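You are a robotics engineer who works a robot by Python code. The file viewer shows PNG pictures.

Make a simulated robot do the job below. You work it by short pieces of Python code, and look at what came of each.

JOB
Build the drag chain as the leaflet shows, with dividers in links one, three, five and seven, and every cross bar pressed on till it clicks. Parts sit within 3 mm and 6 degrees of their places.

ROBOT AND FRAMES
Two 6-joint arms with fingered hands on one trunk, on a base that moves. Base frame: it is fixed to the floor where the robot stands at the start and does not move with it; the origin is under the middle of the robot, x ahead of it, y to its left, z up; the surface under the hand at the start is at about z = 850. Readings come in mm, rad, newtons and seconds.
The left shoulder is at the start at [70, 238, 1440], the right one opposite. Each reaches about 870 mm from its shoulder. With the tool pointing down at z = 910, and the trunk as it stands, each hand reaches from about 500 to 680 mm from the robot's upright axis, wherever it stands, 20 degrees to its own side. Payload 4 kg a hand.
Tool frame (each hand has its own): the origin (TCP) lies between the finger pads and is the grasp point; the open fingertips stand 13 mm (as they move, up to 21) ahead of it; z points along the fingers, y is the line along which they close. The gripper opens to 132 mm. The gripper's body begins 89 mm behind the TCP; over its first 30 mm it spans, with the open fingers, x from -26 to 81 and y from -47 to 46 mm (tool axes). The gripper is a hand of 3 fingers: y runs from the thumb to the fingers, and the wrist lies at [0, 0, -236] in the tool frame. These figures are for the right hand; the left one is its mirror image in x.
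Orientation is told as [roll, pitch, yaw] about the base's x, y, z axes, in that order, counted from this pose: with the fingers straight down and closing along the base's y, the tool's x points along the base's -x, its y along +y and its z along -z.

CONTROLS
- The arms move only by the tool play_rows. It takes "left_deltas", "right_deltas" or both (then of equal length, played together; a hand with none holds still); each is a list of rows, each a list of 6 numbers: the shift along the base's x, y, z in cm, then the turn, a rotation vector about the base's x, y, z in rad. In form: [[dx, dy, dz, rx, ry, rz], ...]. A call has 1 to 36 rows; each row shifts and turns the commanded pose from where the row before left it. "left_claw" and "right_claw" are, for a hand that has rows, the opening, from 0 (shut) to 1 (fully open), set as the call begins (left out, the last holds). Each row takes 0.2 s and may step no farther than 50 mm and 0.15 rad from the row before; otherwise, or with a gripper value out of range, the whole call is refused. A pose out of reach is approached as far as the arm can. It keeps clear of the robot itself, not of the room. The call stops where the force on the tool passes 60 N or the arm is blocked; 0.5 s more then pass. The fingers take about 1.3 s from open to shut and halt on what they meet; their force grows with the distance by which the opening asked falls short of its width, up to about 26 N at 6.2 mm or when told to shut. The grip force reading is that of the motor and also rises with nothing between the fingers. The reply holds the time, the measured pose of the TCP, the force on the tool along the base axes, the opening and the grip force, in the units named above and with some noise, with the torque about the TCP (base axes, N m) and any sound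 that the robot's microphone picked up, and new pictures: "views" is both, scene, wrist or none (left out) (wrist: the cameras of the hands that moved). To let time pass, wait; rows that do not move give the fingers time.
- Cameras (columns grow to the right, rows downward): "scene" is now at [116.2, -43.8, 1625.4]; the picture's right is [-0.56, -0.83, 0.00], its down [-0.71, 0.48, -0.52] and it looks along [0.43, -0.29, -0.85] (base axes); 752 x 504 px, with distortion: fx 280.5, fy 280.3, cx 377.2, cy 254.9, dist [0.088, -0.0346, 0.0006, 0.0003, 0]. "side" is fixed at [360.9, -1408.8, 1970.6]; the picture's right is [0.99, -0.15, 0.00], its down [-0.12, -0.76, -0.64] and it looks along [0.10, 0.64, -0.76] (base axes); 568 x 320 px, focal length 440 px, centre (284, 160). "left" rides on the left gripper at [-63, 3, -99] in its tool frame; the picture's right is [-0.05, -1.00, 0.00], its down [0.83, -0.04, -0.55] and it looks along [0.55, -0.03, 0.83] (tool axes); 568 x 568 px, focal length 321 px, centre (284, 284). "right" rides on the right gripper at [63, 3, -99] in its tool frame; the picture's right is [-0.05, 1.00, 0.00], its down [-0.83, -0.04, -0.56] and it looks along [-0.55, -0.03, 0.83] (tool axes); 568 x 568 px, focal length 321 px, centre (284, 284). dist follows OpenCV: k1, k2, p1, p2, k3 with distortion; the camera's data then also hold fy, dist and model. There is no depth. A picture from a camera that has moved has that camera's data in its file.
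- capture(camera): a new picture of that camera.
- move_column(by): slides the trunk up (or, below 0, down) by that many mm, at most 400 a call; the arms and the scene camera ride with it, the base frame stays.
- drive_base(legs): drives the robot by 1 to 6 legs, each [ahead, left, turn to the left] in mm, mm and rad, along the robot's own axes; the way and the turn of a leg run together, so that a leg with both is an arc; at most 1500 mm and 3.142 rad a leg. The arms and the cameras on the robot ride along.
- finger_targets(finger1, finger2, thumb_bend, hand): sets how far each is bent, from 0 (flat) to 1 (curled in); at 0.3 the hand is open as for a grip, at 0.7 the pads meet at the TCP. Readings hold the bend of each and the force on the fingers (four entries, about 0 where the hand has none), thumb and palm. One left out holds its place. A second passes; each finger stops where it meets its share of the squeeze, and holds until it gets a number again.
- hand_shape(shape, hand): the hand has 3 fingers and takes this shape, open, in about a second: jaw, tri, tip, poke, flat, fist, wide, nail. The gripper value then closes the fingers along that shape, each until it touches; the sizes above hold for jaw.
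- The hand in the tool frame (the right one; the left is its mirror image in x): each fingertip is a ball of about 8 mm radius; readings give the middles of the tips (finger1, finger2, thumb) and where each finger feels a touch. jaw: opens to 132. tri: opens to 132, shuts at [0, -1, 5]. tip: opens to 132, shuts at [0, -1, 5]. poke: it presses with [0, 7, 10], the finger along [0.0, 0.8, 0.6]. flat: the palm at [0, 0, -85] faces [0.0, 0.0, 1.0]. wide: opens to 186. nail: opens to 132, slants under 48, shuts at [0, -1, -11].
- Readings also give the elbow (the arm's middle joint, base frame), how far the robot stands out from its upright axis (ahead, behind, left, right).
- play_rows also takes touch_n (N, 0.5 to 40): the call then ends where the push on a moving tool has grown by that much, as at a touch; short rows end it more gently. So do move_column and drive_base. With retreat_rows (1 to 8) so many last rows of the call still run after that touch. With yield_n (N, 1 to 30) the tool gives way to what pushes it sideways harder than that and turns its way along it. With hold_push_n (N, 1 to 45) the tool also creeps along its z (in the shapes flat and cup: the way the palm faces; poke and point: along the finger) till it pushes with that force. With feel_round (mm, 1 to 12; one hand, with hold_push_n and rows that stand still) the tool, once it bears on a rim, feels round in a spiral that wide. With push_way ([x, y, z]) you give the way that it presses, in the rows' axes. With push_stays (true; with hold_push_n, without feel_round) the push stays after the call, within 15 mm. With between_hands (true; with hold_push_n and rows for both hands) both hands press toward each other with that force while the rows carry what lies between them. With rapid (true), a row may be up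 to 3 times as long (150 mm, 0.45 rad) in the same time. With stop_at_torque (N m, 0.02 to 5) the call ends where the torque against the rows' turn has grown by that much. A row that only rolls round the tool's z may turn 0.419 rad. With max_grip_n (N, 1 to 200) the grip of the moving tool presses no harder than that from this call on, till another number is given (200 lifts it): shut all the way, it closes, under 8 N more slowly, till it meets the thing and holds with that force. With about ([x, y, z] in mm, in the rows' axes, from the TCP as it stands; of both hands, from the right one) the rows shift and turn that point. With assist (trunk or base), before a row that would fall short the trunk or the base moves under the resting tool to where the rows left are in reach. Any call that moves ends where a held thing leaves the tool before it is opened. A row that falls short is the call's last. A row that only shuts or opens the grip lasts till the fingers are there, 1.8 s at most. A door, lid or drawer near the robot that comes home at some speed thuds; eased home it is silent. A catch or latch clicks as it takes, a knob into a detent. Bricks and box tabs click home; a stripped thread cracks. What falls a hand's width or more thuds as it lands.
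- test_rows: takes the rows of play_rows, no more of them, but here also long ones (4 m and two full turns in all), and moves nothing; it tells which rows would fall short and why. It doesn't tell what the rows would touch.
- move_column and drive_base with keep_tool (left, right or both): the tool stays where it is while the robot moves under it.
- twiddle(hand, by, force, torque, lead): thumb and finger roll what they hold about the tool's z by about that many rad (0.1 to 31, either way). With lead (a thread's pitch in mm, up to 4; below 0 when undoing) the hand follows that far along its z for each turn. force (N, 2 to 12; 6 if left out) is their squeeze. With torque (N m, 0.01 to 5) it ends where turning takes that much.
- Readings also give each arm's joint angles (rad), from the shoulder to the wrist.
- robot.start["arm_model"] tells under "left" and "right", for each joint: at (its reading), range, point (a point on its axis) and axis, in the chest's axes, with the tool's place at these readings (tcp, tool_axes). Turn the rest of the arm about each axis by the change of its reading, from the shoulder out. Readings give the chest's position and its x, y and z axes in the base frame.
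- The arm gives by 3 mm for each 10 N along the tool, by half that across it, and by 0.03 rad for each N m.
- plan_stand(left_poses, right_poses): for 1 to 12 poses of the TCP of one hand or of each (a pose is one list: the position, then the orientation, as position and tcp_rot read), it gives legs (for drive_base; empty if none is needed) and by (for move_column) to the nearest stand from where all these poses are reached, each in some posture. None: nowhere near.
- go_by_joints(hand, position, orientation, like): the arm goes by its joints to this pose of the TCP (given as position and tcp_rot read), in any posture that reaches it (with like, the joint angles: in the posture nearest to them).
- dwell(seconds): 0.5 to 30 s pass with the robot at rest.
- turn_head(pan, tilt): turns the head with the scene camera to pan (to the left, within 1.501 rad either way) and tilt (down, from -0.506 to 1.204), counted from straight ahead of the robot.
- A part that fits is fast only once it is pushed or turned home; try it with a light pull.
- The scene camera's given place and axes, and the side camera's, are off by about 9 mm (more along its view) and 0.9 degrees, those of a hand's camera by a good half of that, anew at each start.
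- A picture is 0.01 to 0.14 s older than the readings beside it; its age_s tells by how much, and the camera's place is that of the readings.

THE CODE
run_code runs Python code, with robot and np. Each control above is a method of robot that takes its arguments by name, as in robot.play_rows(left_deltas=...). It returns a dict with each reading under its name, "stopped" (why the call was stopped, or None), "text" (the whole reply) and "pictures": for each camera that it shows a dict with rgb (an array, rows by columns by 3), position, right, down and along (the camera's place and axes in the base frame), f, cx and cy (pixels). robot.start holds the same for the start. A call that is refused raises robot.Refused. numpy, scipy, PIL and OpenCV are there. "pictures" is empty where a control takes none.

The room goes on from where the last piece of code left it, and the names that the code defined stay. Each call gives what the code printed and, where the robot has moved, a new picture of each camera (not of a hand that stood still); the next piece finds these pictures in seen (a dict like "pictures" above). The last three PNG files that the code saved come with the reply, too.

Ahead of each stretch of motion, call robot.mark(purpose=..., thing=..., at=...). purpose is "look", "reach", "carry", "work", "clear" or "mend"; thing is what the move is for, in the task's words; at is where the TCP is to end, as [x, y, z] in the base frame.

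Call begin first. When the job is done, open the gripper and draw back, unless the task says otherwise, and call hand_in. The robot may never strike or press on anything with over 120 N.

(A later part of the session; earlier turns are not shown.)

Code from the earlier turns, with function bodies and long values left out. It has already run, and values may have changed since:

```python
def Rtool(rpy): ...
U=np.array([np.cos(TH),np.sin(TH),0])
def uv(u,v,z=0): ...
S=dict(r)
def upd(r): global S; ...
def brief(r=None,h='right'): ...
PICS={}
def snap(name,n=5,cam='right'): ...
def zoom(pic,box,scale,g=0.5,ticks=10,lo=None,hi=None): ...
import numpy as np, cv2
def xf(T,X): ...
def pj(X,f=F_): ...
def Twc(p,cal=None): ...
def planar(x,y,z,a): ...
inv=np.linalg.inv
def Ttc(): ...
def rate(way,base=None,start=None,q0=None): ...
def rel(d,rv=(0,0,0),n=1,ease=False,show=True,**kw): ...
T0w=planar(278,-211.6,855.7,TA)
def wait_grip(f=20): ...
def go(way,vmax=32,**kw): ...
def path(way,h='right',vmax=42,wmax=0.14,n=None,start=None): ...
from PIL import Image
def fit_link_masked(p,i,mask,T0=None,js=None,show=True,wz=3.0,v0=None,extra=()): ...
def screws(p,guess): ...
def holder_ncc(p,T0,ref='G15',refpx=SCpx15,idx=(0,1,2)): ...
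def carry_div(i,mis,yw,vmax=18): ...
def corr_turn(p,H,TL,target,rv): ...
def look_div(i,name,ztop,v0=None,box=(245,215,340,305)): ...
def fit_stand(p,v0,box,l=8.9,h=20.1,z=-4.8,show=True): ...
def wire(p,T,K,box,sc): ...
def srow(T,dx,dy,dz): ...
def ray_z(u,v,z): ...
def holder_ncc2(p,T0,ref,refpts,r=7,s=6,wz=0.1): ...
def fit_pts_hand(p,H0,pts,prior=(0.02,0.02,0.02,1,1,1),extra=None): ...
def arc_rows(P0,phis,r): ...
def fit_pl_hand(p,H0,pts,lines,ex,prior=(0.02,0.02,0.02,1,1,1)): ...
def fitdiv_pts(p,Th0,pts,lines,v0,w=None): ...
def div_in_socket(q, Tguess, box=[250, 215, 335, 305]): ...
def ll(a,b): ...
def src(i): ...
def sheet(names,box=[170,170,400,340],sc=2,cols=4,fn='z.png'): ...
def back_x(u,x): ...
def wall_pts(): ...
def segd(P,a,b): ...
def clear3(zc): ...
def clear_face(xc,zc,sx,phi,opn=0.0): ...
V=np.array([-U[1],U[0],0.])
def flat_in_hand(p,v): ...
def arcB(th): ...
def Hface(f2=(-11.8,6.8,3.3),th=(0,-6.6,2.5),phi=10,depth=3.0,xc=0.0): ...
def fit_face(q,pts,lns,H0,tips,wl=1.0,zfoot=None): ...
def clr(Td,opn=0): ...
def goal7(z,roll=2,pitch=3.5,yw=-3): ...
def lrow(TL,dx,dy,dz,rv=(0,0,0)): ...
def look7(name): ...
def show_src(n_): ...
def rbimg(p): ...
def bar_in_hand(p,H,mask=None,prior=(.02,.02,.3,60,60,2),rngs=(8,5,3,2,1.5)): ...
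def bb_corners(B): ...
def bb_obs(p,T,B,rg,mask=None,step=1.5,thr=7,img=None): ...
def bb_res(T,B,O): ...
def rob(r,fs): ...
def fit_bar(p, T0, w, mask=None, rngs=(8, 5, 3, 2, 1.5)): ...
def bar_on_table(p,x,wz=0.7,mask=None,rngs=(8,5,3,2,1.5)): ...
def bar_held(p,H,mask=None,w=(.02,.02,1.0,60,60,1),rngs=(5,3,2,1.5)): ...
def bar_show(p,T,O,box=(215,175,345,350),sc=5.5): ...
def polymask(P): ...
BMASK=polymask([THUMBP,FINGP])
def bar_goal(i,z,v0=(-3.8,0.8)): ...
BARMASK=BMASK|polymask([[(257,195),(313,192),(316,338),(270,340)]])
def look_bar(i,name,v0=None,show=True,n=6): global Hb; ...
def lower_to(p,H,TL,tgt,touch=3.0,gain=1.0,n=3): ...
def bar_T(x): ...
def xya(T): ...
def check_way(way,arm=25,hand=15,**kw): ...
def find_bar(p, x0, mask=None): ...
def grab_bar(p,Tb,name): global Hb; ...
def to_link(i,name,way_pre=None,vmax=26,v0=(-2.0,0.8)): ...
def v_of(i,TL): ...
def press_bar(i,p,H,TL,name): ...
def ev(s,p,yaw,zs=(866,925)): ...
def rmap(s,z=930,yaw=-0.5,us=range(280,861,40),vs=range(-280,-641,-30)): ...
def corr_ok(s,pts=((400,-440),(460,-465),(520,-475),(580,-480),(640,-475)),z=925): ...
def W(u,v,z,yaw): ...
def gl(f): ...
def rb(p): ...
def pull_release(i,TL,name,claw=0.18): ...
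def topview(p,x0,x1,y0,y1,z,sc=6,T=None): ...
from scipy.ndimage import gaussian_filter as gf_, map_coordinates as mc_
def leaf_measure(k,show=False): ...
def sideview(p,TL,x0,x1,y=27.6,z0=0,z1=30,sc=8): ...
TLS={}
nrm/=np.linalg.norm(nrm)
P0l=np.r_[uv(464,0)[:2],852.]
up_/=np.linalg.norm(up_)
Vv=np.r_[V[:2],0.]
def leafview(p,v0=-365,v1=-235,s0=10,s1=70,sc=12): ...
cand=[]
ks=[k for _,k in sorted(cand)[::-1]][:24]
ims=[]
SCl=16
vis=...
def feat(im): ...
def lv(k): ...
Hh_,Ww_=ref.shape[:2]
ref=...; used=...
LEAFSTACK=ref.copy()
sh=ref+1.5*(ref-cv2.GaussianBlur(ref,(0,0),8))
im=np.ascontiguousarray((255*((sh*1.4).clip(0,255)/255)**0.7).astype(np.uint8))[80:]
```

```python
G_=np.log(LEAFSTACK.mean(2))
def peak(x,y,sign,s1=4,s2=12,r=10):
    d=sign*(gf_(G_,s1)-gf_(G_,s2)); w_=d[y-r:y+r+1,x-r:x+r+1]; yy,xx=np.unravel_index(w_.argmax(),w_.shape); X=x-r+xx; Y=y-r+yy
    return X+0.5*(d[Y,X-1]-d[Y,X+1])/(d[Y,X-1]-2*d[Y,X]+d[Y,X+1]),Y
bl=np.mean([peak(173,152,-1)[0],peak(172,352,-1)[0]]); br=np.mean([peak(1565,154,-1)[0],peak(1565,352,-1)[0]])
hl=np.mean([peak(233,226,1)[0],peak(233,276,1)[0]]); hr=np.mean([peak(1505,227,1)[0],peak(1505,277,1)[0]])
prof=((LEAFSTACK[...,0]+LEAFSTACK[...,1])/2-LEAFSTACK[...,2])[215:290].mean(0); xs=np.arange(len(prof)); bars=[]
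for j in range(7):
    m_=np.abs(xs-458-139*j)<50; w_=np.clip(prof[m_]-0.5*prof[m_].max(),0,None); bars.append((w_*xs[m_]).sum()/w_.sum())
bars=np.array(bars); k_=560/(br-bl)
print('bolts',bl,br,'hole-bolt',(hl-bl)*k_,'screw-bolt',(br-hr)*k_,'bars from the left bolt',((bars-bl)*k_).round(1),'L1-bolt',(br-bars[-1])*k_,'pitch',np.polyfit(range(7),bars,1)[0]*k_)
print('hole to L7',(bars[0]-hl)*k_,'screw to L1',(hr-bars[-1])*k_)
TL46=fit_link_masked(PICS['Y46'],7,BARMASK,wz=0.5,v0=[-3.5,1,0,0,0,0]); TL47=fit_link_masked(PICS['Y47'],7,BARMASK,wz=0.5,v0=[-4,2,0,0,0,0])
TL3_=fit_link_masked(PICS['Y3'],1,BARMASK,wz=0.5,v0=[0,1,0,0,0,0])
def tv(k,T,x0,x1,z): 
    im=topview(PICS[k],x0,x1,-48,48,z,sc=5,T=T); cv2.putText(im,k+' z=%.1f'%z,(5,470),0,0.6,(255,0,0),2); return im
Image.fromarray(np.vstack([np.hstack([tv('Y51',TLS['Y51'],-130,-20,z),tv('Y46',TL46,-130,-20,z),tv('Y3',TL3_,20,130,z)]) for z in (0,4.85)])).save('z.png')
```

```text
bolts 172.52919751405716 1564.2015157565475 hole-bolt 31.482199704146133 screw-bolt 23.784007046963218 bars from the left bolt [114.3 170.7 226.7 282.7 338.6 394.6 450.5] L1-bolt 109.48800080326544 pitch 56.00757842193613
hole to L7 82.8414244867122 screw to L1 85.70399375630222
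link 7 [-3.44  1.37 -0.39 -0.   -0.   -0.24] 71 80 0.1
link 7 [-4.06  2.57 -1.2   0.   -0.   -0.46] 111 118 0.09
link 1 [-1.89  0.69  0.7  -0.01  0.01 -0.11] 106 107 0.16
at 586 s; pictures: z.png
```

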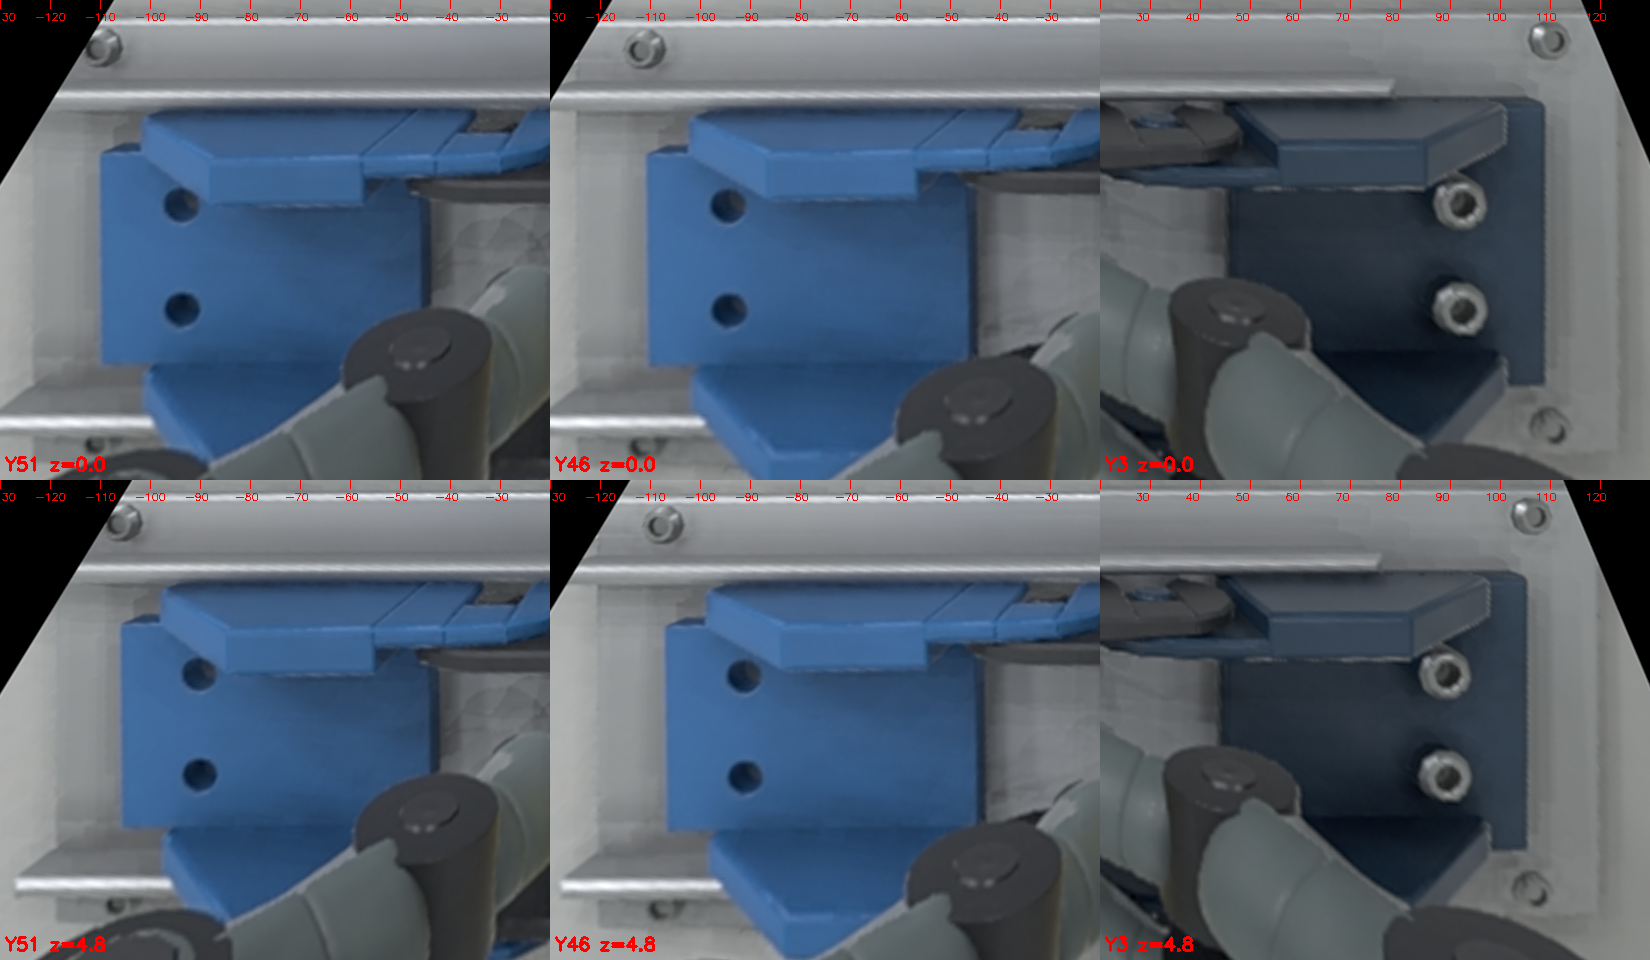

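```python
show_src('cap')
def avg(cam,n):
    ps_=[robot.capture(camera=cam) for _ in range(n)]; ps_=[q_['pictures'][cam] if 'pictures' in q_ else q_ for q_ in ps_]
    o_=dict(ps_[-1]); o_['f32']=np.mean([np.array(q_['rgb'],np.float32) for q_ in ps_],0); return o_
SC0=avg('scene',10); SD0=avg('side',10)
Image.fromarray(zoom(SC0,[262,305,432,365],10).astype(np.uint8)).save('z.png')
Image.fromarray(zoom(SD0,[160,90,240,245],6).astype(np.uint8)).save('y.png')
Image.fromarray(np.hstack([(BMASK>0)*255,(BARMASK>0)*255]).astype(np.uint8)).save('x.png')
```

```text
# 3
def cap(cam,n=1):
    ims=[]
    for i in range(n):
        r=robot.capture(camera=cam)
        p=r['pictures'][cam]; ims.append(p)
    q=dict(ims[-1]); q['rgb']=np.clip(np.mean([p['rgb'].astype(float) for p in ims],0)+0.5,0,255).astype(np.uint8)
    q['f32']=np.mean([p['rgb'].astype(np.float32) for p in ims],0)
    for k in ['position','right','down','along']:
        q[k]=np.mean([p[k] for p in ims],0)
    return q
at 586 s; pictures: z.png, y.png, x.png
```

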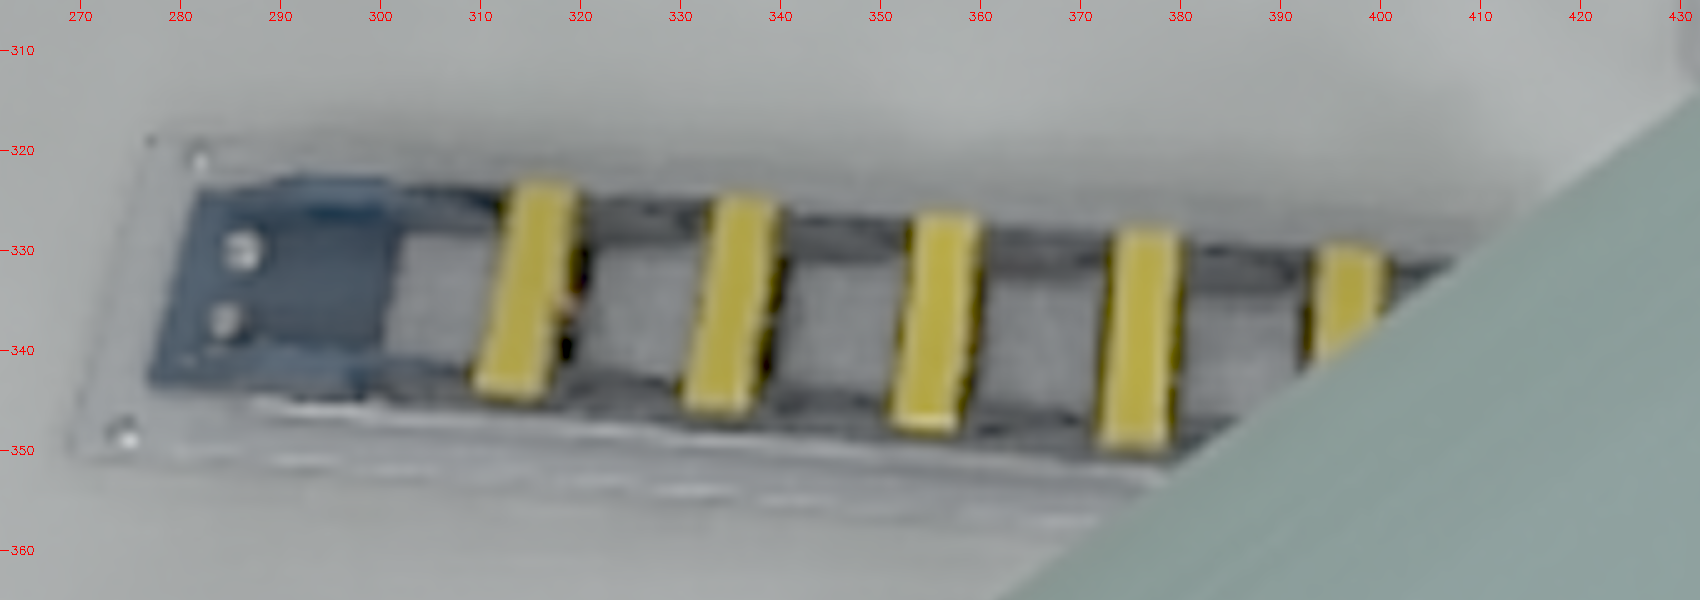

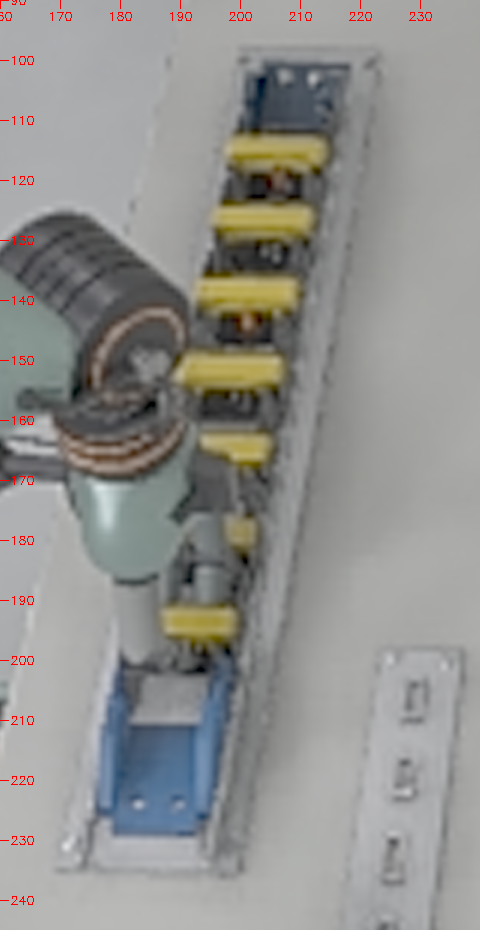

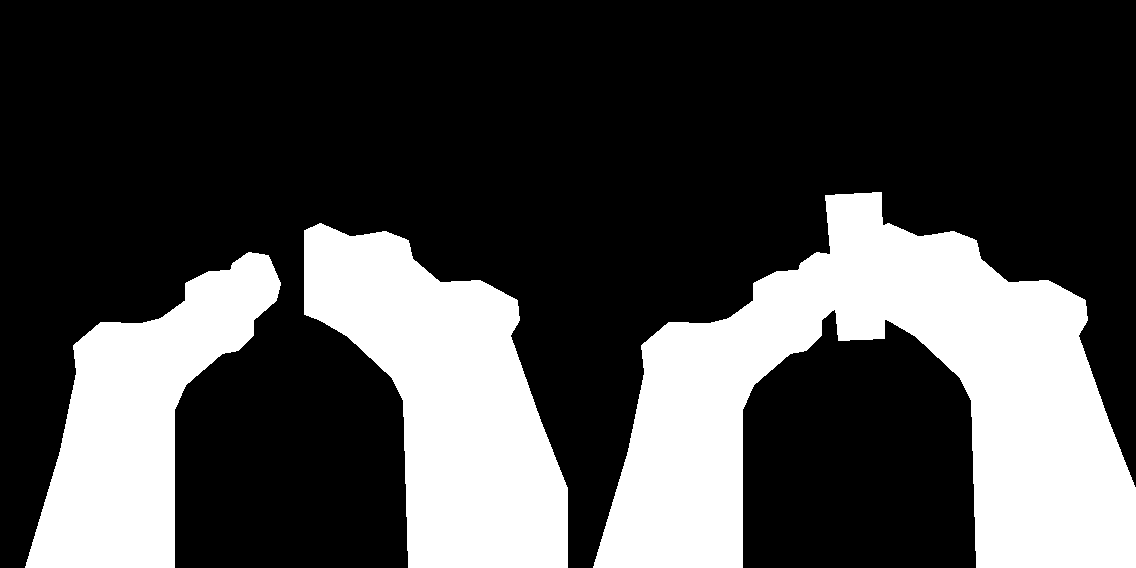

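```python
MK=cv2.dilate((BMASK>0).astype(np.uint8),np.ones((1,1),np.uint8)); MK[225:,335:]|=cv2.dilate((BMASK>0).astype(np.uint8),np.ones((5,31),np.uint8))[225:,335:]; MK=MK>0
def pitches(k,i,n=2,quiet=False):
    p_=PICS[k]; TL_=fit_link_masked(p_,i,BARMASK,wz=0.5,v0=[-2,1,0,0,0,0],show=False); Tc=inv(Twc(p_))@TL_
    T0_,q0_,O=fit_bar(p_,Tc@planar(-0.15,-0.8,17.7,0),[.01,.01,0.3,3000,3000,.5],BMASK,(5,3,2,1.5)); B0=inv(Tc)@T0_; out=[]
    for j in range(1,n+1):
        if i-j<1: break
        try:
            T1,q1_,O=fit_bar(p_,Tc@planar(B0[0,3]+56.3*j,B0[1,3],B0[2,3],0),[.01,.01,20,3000,3000,.5],MK,(8,5,3,2,1.5)); B1=inv(Tc)@T1; out.append((round(B1[0,3]-B0[0,3],2),q1_))
        except Exception as ex: out.append(None)
    if not quiet: print(k,i,'z',B0[2,3].round(2),out)
    return out,TL_
for i,ks in [(2,['Y15','Y16']),(3,['Y21','Y22','Y23']),(4,['Y28','Y29']),(5,['Y34','Y36']),(6,['Y41','Y43']),(7,['Y49','Y51'])]:
    for k in ks: pitches(k,i)
def ycen(p,box,axis):
    a_=p['f32'][box[1]:box[3],box[0]:box[2]]; y_=np.clip((a_[...,0]+a_[...,1])/2-a_[...,2]-8,0,None); pr=y_.sum(axis=0 if axis==0 else 1); return (pr*np.arange(len(pr))).sum()/pr.sum()+box[axis]
def bcen(p,box,axis):
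    a_=p['f32'][box[1]:box[3],box[0]:box[2]]; y_=np.clip(a_[...,2]-a_[...,0]-10,0,None); pr=y_.sum(axis=0 if axis==0 else 1); return (pr*np.arange(len(pr))).sum()/pr.sum()+box[axis]
def sc_meas(p):
    ref_=bcen(p,(272,318,306,348),0)
    return np.array([ycen(p,b_,0) for b_ in [(305,327,325,341),(326,329,346,343),(346,330,366,344),(366,332,386,346),(387,332,406,337)]]),ref_
def sd_meas(p):
    return np.array([ycen(p,b_,1) for b_ in [(201,109,212,120),(198,121,210,132),(195,133,207,144),(193,145,205,157),(197,158,203,170),(198,172,202,185),(189,187,198,199)]]+[bcen(p,(183,205,191,233),1)])
m0=sc_meas(SC0); d0=sd_meas(SD0); print(m0,d0)
m1=sc_meas(avg('scene',6)); d1=sd_meas(avg('side',6)); print((m1[0]-m0[0])/0.365,(m1[1]-m0[1])/0.365,(d1-d0)/0.24)
```

```text
Y15 2 z 17.54 [(57.8, (103, 0.12))]
Y16 2 z 17.55 [(56.59, (105, 0.15))]
Y21 3 z 17.34 [(57.81, (93, 0.11)), (115.32, (48, 0.14))]
Y22 3 z 17.48 [(57.96, (93, 0.1)), (115.44, (54, 0.11))]
Y23 3 z 17.55 [(57.49, (94, 0.11)), (114.83, (56, 0.16))]
Y28 4 z 17.57 [(57.5, (100, 0.14)), (114.75, (58, 0.17))]
Y29 4 z 17.59 [(57.96, (105, 0.17)), (113.53, (64, 0.15))]
Y34 5 z 17.62 [(57.34, (107, 0.19)), (114.85, (56, 0.16))]
Y36 5 z 17.52 [(57.54, (108, 0.11)), (114.8, (61, 0.21))]
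Y41 6 z 17.58 [(57.66, (115, 0.13)), (114.85, (62, 0.22))]
Y43 6 z 17.61 [(57.69, (112, 0.13)), (115.0, (46, 0.11))]
Y49 7 z 17.56 [(57.63, (109, 0.11)), (114.94, (45, 0.1))]
Y51 7 z 17.55 [(57.75, (112, 0.13)), (115.12, (47, 0.09))]
(array([314.9 , 335.19, 355.69, 376.05, 396.89]), 290.2060528810447) [115.42 126.74 138.99 151.69 164.69 178.76 193.86 221.28]
[ 0.    0.   -0.01 -0.    0.01] 0.10983273750659701 [-0.01 -0.    0.   -0.01 -0.01  0.02 -0.02  0.  ]
at 586 s; pictures: none, as the robot has not moved
```

```python
TL7=TLS['Y51']
def track(name):
    p_=snap(name,5); pt,TL_=pitches(name,7)
    m_=sc_meas(avg('scene',4)); d_=sd_meas(avg('side',4))
    print('moved inward: scene L1-5',(-(m_[0]-m0[0]-(m_[1]-m0[1])*0)/0.365).round(2),'bracket',round(-(m_[1]-m0[1])/0.365,2))
    print('              side L1-7,end',(-(d_-d0)/np.array([.198,.21,.223,.229,.24,.26,.278,.28])).round(2),' arm',round((inv(TL7)@TL_)[0,3],2))
    Image.fromarray(np.vstack([topview(PICS[k],-140,130,-48,48,0,sc=5,T=T_) for k,T_ in (('Y51',TL7),(name,TL_))])).save('z.png')
    return p_,TL_
robot.mark(purpose='work',thing='drag chain, closed up to its length',at=list(map(float,np.array(S['right_position'])+TL7[:3,0]*5)))
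upd(robot.play_rows(right_deltas=[[0]*6],right_claw=0.0)); brief(); wait_grip()
upd(robot.play_rows(right_deltas=[lrow(TL7,1.5,0,0)]*4,touch_n=6)); brief()
p,TLn=track('Y52')
```

```text
t587.7 pos [205.1, -600.1, 887.8] rot [0.026, 0.0, -0.234] F [-0.2, 0.1, 0.0] M [0.02, 0.01, 0.01] w 13.1 gf 25.2 ff [12.1, 12.3, 0.1, 0.0, 24.6, 0.0] stop None ["right joints allow a turn about the tool's z of: [3.665, -2.269]"]
t589.0 pos [204.8, -594.5, 886.8] rot [0.026, 0.0, -0.234] F [-0.6, -1.7, 1.0] M [-0.01, 0.0, 0.0] w 13.2 gf 26.0 ff [12.3, 12.5, 0.0, 0.0, 25.8, 0.0] stop None ["right joints allow a turn about the tool's z of: [3.665, -2.269]"]
Y52 7 z 17.37 [(57.47, (20, 0.06)), (119.43, (27, 0.4))]
moved inward: scene L1-5 [0.09 0.41 1.23 2.64 3.54] bracket 0.2
              side L1-7,end [0.11 0.27 1.57 2.15 3.32 4.51 7.28 6.37]  arm -1.0
at 589 s; pictures: scene, right, side, z.png
```

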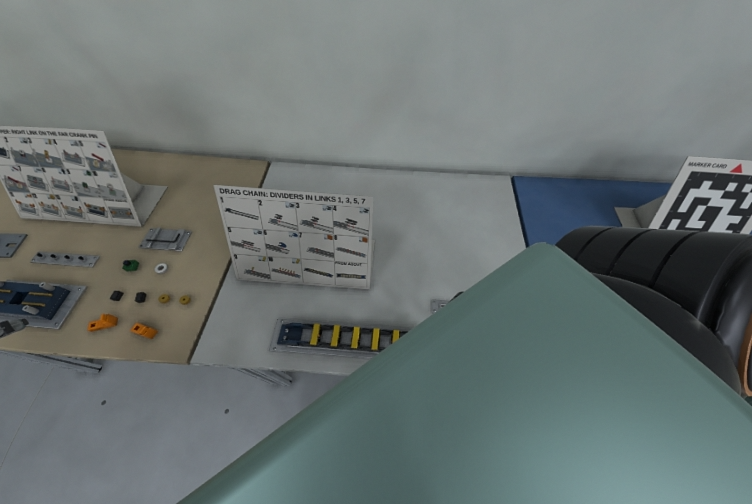

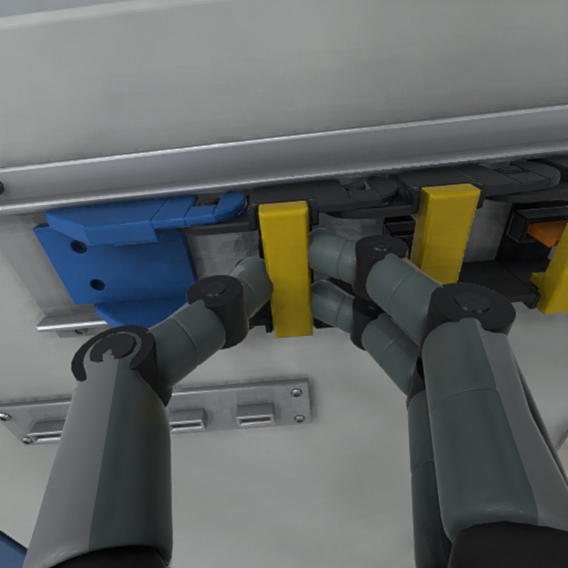

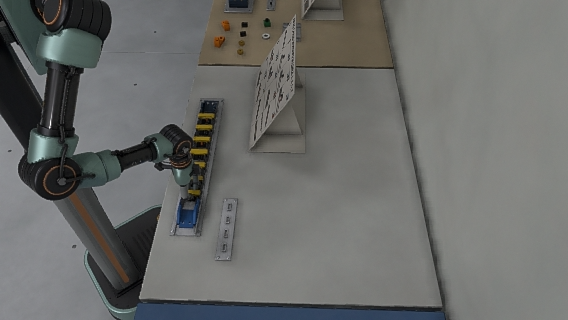

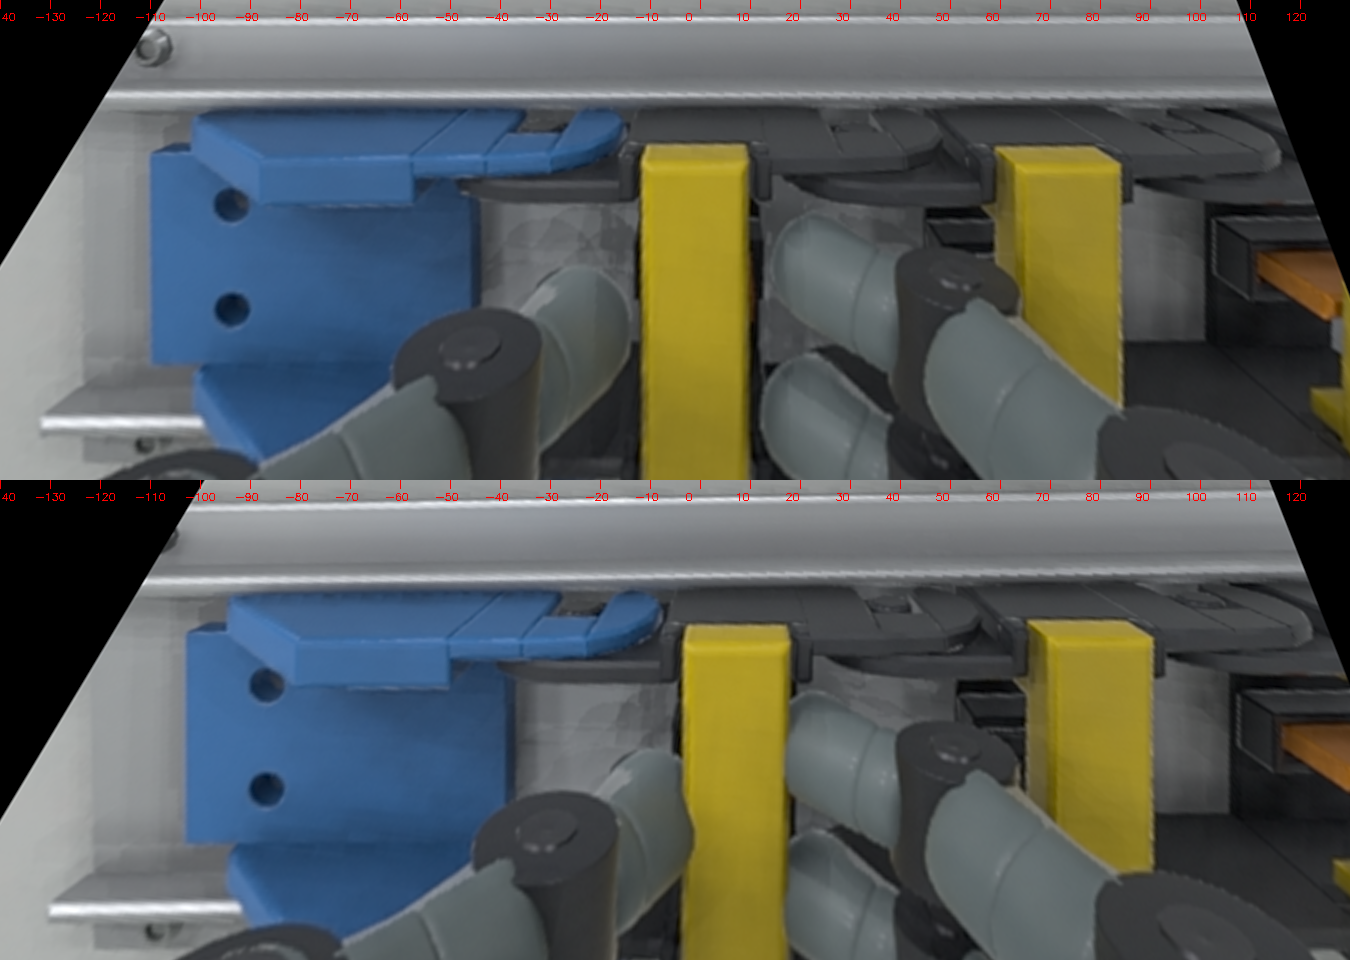

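```python
def tray_end(k,T):
    # x of the tray's end edge and of the blue plate's end in the frame of link seven
    p_=PICS[k]; out=[]
    for z,x0,x1,y0,y1,f_ in [(0,-136,-116,-20,-2,lambda a:a.mean(1)),(4.85,-112,-100,-15,12,lambda a:a[:,2]-a[:,0])]:
        xs=np.arange(x0,x1,0.1); ys=np.arange(y0,y1,0.5); X,Y=np.meshgrid(xs,ys)
        px=pj(xf(inv(Twc(p_))@T,np.c_[X.ravel(),Y.ravel(),np.full(X.size,z)])).astype(np.float32)
        im=cv2.remap(np.array(p_['f32'],np.float32),px[:,0].reshape(X.shape),px[:,1].reshape(X.shape),cv2.INTER_CUBIC).mean(0)
        g_=np.abs(np.gradient(gf_(f_(im),4))); out.append(round(xs[8+g_[8:-8].argmax()],2))
    return out
for k,vx in [('Y46',-3.5),('Y47',-4),('Y48',-4),('Y49',-4),('Y51',-4),('Y52',2)]:
    T_=fit_link_masked(PICS[k],7,BARMASK,wz=0.5,v0=[vx,1,0,0,0,0]); print('   ',k,tray_end(k,T_))
TLn=T_
Image.fromarray(np.vstack([topview(PICS[k],-140,130,-48,48,0,sc=5,T=T_) for k,T_ in (('Y51',TL7),('Y52',TLn))])).save('z.png')
Image.fromarray(np.vstack([sideview(PICS[k],T_,-48,48,z0=6,z1=24,sc=12) for k,T_ in (('Y51',TL7),('Y52',TLn))])).save('y.png')
```

```text
link 7 [-3.44  1.37 -0.39 -0.   -0.   -0.24] 71 80 0.1
    Y46 [-124.8, -107.0]
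link 7 [-4.06  2.57 -1.2   0.   -0.   -0.46] 111 118 0.09
    Y47 [-124.0, -106.3]
link 7 [-3.93  1.28 -0.43  0.    0.   -0.63] 115 121 0.14
    Y48 [-124.1, -106.4]
link 7 [-4.27  1.23  0.34  0.    0.01 -0.37] 153 154 0.13
    Y49 [-123.6, -106.0]
link 7 [-4.09  0.61  0.52  0.    0.   -0.19] 148 151 0.13
    Y51 [-123.5, -105.9]
link 7 [ 2.48  0.79  0.4   0.01  0.01 -0.77] 149 151 0.09
    Y52 [-129.4, -106.5]
at 589 s; pictures: z.png, y.png
```

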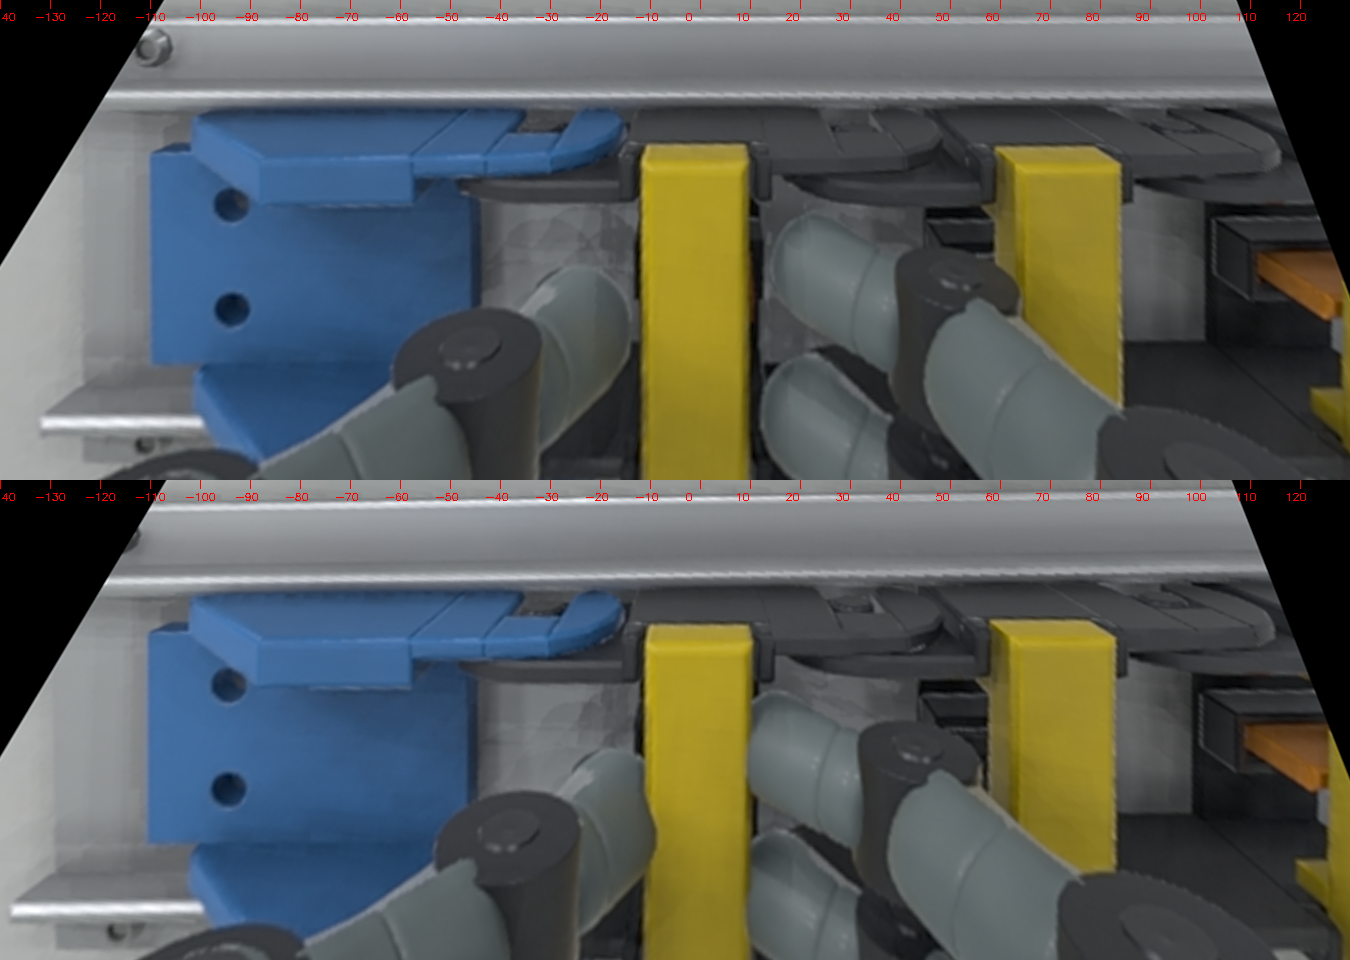

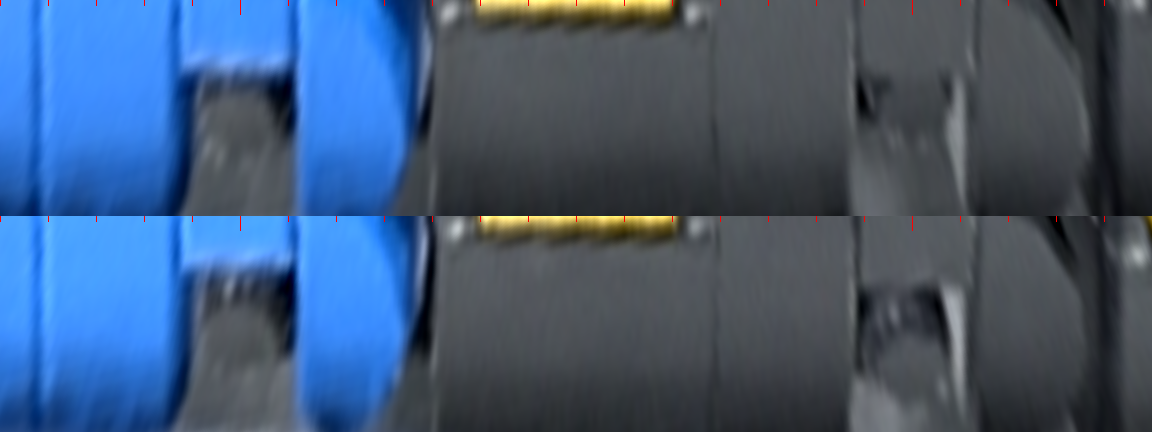

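```python
r_=list(lrow(TL7,-0.7,0,0)); r_[5]=0.004
upd(robot.play_rows(right_deltas=[r_]*2,touch_n=6)); brief()
p=snap('Y53',5); T_=fit_link_masked(p,7,BARMASK,wz=0.5,v0=[1,1,0,0,0,0]); print(tray_end('Y53',T_))
m_=sc_meas(avg('scene',4)); d_=sd_meas(avg('side',4))
print('moved inward: scene L1-5',(-(m_[0]-m0[0])/0.365).round(2)); print('side L1-7,end',(-(d_-d0)/np.array([.198,.21,.223,.229,.24,.26,.278,.28])).round(2))
```

```text
t589.8 pos [204.9, -594.6, 886.8] rot [0.024, -0.001, -0.225] F [-0.3, 0.2, 0.3] M [0.0, -0.02, -0.02] w 13.2 gf 25.3 ff [12.8, 12.4, 0.0, 0.0, 25.2, 0.0] stop None ["right joints allow a turn about the tool's z of: [3.665, -2.269]"]
link 7 [ 2.23  0.61  0.37  0.01  0.01 -0.69] 147 152 0.09
[-129.2, -106.3]
moved inward: scene L1-5 [-0.07  0.35  1.2   2.5   3.53]
side L1-7,end [0.11 0.28 1.91 2.22 3.58 4.73 7.44 6.6 ]
at 590 s; pictures: scene, side
```

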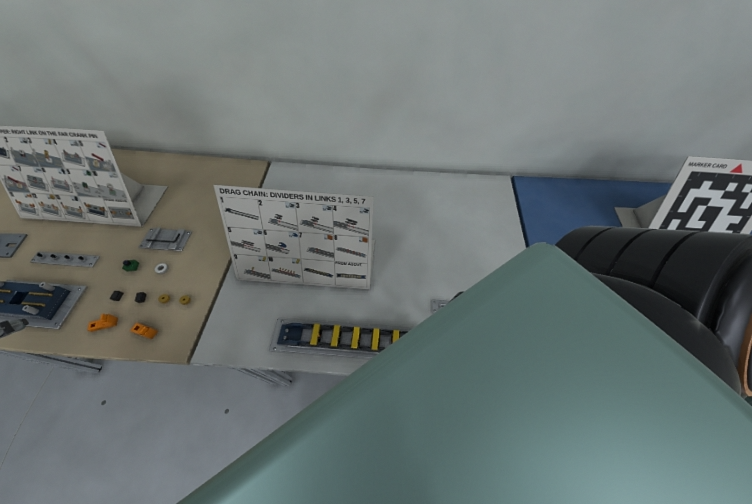

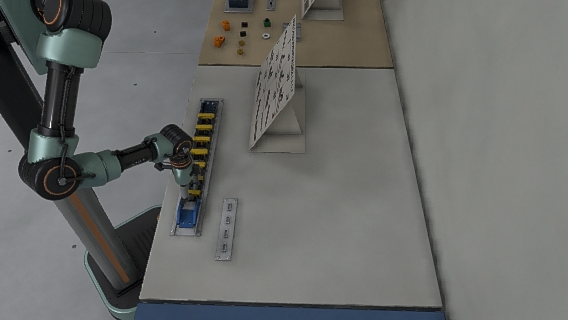

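```python
r_=list(lrow(TL7,-0.65,0,0)); r_[5]=0.003
upd(robot.play_rows(right_deltas=[r_]*2,touch_n=6)); brief()
p=snap('Y54',5); T_=fit_link_masked(p,7,BARMASK,wz=0.5,v0=[1,1,0,0,0,0]); print(tray_end('Y54',T_))
m_=sc_meas(avg('scene',4)); d_=sd_meas(avg('side',4))
print('moved inward: scene L1-5',(-(m_[0]-m0[0])/0.365).round(2)); print('side L1-7,end',(-(d_-d0)/np.array([.198,.21,.223,.229,.24,.26,.278,.28])).round(2))
# a withdrawal that ends with the whole chain in the hand camera's view
p0=np.r_[S['right_position'],S['right_tcp_rot']]
for u_,v_,z_ in [(300,-400,1130),(330,-400,1130),(260,-400,1110),(300,-400,1160),(260,-400,1080)]:
    wf=W(u_,v_,z_,-0.187); wy=[p0+[0,0,45,0,0,0],wf]; rows,Q=path(wy)
    Tt=np.eye(4); Tt[:3,:3]=Rtool(wf[3:]); Tt[:3,3]=wf[:3]
    px=pj(xf(inv(Tt@Ttc())@T0w,np.array([[53,39,0],[-507,39,0],[53,-39,0],[-507,-39,0]])))
    print((u_,v_,z_),rate(wy),px.round().tolist(),robot.test_rows(right_deltas=rows)['text'][:60])
```

```text
t590.6 pos [205.0, -597.2, 887.0] rot [0.026, 0.001, -0.217] F [-0.4, 1.3, -0.4] M [0.03, 0.03, 0.04] w 13.2 gf 25.7 ff [12.7, 12.5, 0.0, 0.0, 24.8, 0.1] stop None ["right joints allow a turn about the tool's z of: [3.665, -2.269]"]
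link 7 [-1.14  0.97  1.14  0.01  0.01 -0.21] 143 152 0.09
[-126.9, -105.0]
moved inward: scene L1-5 [-0.26  0.25  1.16  2.5   3.38]
side L1-7,end [0.11 0.38 1.83 2.09 3.22 4.08 5.19 6.12]
(300, -400, 1130) {'n': 9, 'err': 165.0, 'q1': -0.85, 'q2': (-0.4, 0.55), 'q4': (2.02, 2.51), 'q6': -2.01, 'q7': (-1.67, -0.44), 'arm': 295, 'hand': 204} [[578.0, 91.0], [34.0, 124.0], [547.0, 171.0], [65.0, 196.0]] right hand would fall short: row 5, 6, 7, 8 (row 5: joint 3 
(330, -400, 1130) {'n': 9, 'err': 80.8, 'q1': -0.84, 'q2': (-0.4, 0.58), 'q4': (2.02, 2.51), 'q6': -2.01, 'q7': (-1.39, -0.43), 'arm': 295, 'hand': 204} [[592.0, 55.0], [19.0, 91.0], [557.0, 143.0], [54.0, 170.0]] right hand would fall short: row 5, 6, 7, 9 (row 5: joint 3 
(260, -400, 1110) {'n': 9, 'err': 206.7, 'q1': -0.85, 'q2': (-0.4, 0.53), 'q4': (2.02, 2.51), 'q6': -1.93, 'q7': (-1.43, 1.58), 'arm': 295, 'hand': 204} [[576.0, 138.0], [40.0, 167.0], [545.0, 211.0], [71.0, 234.0]] right hand would fall short: row 5, 6, 7, 8, 9 (row 5: joint
(300, -400, 1160) {'n': 10, 'err': 188.3, 'q1': -0.85, 'q2': (-0.4, 0.61), 'q4': (2.02, 2.51), 'q6': -2.01, 'q7': (-1.71, 1.74), 'arm': 295, 'hand': 204} [[557.0, 90.0], [51.0, 120.0], [530.0, 165.0], [79.0, 188.0]] right hand would fall short: row 5, 6, 7, 8, 9, 10 (row 5: j
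(260, -400, 1080) {'n': 9, 'err': 195.0, 'q1': -0.84, 'q2': (-0.4, 0.51), 'q4': (2.02, 2.51), 'q6': -1.86, 'q7': (-1.36, 1.59), 'arm': 295, 'hand': 204} [[599.0, 144.0], [21.0, 175.0], [563.0, 222.0], [56.0, 245.0]] right hand would fall short: row 6, 7, 8, 9 (row 6: joint 3
at 591 s; pictures: scene, side
```

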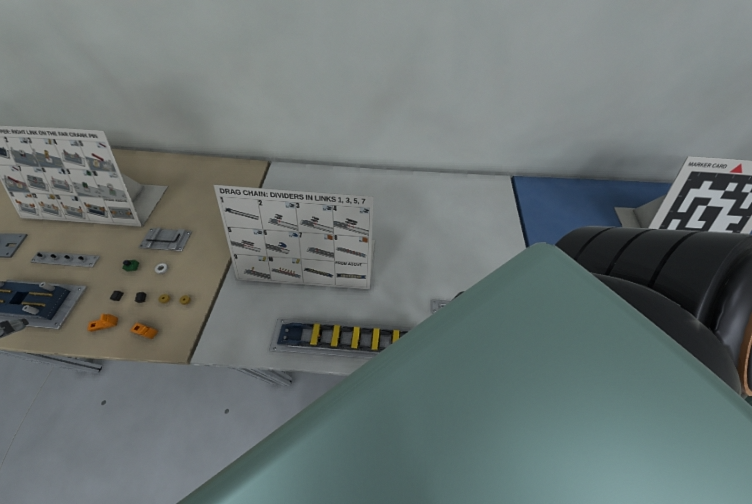

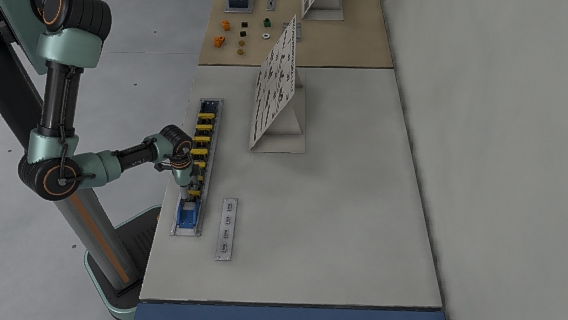

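```python
for wf in [W(310,-405,1000,-0.187),W(310,-420,985,-0.187),W(310,-430,970,-0.187)]:
    wy=[p0+[0,0,45,0,0,0],wf]; rows,Q=path(wy); r_=rate(wy); t_=robot.test_rows(right_deltas=rows)['text']; print(r_,t_[:50])
    if r_['err']<1 and r_['q2'][0]>-0.17 and t_.startswith('every'): break
else: raise RuntimeError('no way')
robot.mark(purpose='clear',thing='drag chain',at=list(map(float,np.r_[wf[:2],1165])))
upd(robot.play_rows(right_deltas=[[0]*6],right_claw=0.18)); brief()
p=snap('Y55',5); T_=fit_link_masked(p,7,BARMASK,wz=0.5,v0=[-1,1,0,0,0,0]); print(tray_end('Y55',T_))
rel([0,0,36],n=2)
go([wf],claw=1.0,vmax=32,check=True)
upd(robot.move_column(by=float(1165-wf[2]))); brief()
p=snap('Z1',10)
Image.fromarray(zoom(p,[10,70,568,230],3.3).astype(np.uint8)).save('z.png')
```

```text
{'n': 7, 'err': 0.1, 'q1': -0.82, 'q2': (-0.33, 0.47), 'q4': (2.02, 2.34), 'q6': -1.77, 'q7': (-1.09, -0.58), 'arm': 285, 'hand': 182} right hand would fall short: row 6, 7 (row 6: the 
{'n': 6, 'err': 0.1, 'q1': -0.82, 'q2': (-0.24, 0.46), 'q4': (2.02, 2.3), 'q6': -1.73, 'q7': (-1.03, -0.58), 'arm': 280, 'hand': 179} right hand would fall short: row 6 (row 6: the arm
{'n': 6, 'err': 0.1, 'q1': -0.82, 'q2': (-0.17, 0.45), 'q4': (2.02, 2.27), 'q6': -1.68, 'q7': (-0.99, -0.58), 'arm': 275, 'hand': 174} right hand would fall short: row 6 (row 6: the arm
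Traceback (most recent call last):
  File "code406", line 5, in <module>
    else: raise RuntimeError('no way')
          ^^^^^^^^^^^^^^^^^^^^^^^^^^^^
RuntimeError: no way
at 591 s; pictures: scene, side
```

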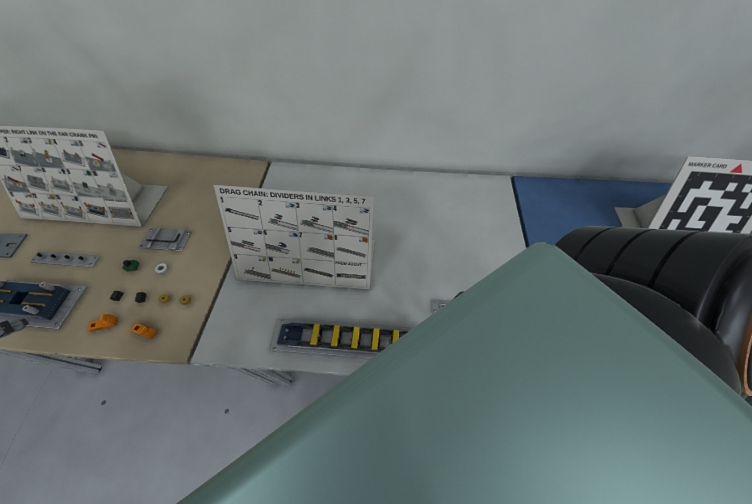

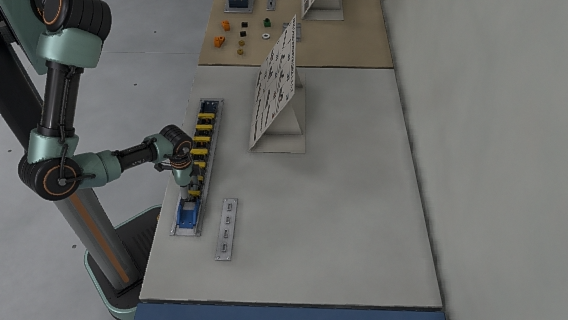

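```python
for u_,v_,z_,ro in [(320,-450,945,0.0),(320,-465,945,0.08),(320,-480,945,0.14),(320,-500,950,0.2),(320,-480,945,-0.14)]:
    wf=W(u_,v_,z_,-0.187); wf[3]=ro; wy=[p0+[0,0,36,0,0,0],wf]; rows,Q=path(wy,vmax=32)
    Tt=np.eye(4); Tt[:3,:3]=Rtool(wf[3:]); Tt[:3,3]=np.r_[wf[:2],1170]
    px=pj(xf(inv(Tt@Ttc())@T0w,np.array([[53,39,0],[-507,39,0],[53,-39,0],[-507,-39,0]])))
    print((u_,v_,z_,ro),rate(wy),px.round().tolist(),robot.test_rows(right_deltas=rows)['text'][:60])
print(S['text'][:1500])
```

```text
(320, -450, 945, 0.0) {'n': 5, 'err': 0.1, 'q1': -0.78, 'q2': (-0.03, 0.38), 'q4': (2.02, 2.19), 'q6': -1.61, 'q7': (-0.9, -0.64), 'arm': 260, 'hand': 160} [[607.0, 63.0], [91.0, 95.0], [574.0, 142.0], [115.0, 167.0]] every row is in reach
right fingertips at the last pose, as 
(320, -465, 945, 0.08) {'n': 5, 'err': 0.0, 'q1': -0.8, 'q2': (0.12, 0.42), 'q4': (2.02, 2.2), 'q6': -1.51, 'q7': (-0.82, -0.62), 'arm': 271, 'hand': 167} [[577.0, 64.0], [74.0, 97.0], [549.0, 138.0], [101.0, 171.0]] every row is in reach
right fingertips at the last pose, as 
(320, -480, 945, 0.14) {'n': 3, 'err': 0.0, 'q1': -0.81, 'q2': (0.27, 0.43), 'q4': (2.02, 2.2), 'q6': -1.4, 'q7': (-0.74, -0.62), 'arm': 283, 'hand': 174} [[558.0, 64.0], [65.0, 98.0], [533.0, 136.0], [94.0, 174.0]] every row is in reach
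right fingertips at the last pose, as 
(320, -500, 950, 0.2) {'n': 3, 'err': 0.0, 'q1': -0.8, 'q2': (0.34, 0.47), 'q4': (2.02, 2.21), 'q6': -1.29, 'q7': (-0.7, -0.6), 'arm': 295, 'hand': 188} [[543.0, 64.0], [62.0, 98.0], [521.0, 133.0], [92.0, 176.0]] every row is in reach
right fingertips at the last pose, as 
(320, -480, 945, -0.14) {'n': 3, 'err': 0.2, 'q1': -0.81, 'q2': (-0.04, 0.43), 'q4': (2.02, 2.19), 'q6': -1.69, 'q7': (-0.91, -0.62), 'arm': 257, 'hand': 172} [[737.0, 57.0], [164.0, 90.0], [682.0, 149.0], [179.0, 159.0]] every row is in reach
right fingertips at the last pose, as 
clock: 590.6
left_position: [189.1, 171.7, 1237.4]
left_tcp_rot: [0.0, -0.6, 0.503]
left_force: [-0.2, 0.3, -0.1]
left_moment: [-0.02, 0.0, -0.02]
left_grip_width: 131.9
left_gripper_force: 0.1
left_shape: jaw
left_bend: [0.3, 0.3, 0.3]
left_finger forces: [0.1, 0.0, 0.0, 0.0, 0.0, 0.1]
left_fingertips: [[-11.6, 74.3, 5.3], [12.1, 74.3, 4.8], [-0.3, -74.7, 4.1]]
left_joint angles: [0.145, 0.948, 0.0, 2.138, 0.82, -1.484, 2.028]
left_elbow: [-219.6, 81.2, 1310.2]
right_position: [205.0, -597.2, 887.0]
right_tcp_rot: [0.026, 0.001, -0.217]
right_force: [-0.4, 1.3, -0.4]
right_moment: [0.03, 0.03, 0.04]
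right_grip_width: 13.2
right_gripper_force: 25.7
right_shape: jaw
right_bend: [0.67, 0.67, 0.66]
right_finger forces: [12.7, 12.5, 0.0, 0.0, 24.8, 0.1]
right_fingertips: [[11.9, 12.7, 4.1], [-12.7, 13.3, 4.8], [-0.3, -14.1, 3.0]]
right_touch: [[10.2, 8.7, 4.4], [-11.7, 8.1, 3.8], [0.7, -7.8, 3.2]]
right_joint angles: [-0.77, 0.34, 0.0, 2.033, 0.274, -1.225, -0.703]
right_elbow: [-32.0, -776.0, 1251.7]
right joints allow a turn about the tool's z of: [3.665, -2.269]
trunk travel left (down, up): [-936.0, 4.0]
robot x, y, heading: [-89.0, -417.7, 0.498]
stands out: [552.0, 267.0, 579.0, 408.0]
chest position: [-90.9, -414.5, 1489.8]
chest axes: [[0.8776, 0.4794, -0.0009], [-0.4794, 0.8776, -0.0004], [0.0005, 0.0008, 1.0]]
head pan, tilt: [-0.599, 1.021]
at 591 s; pictures: scene, side
```

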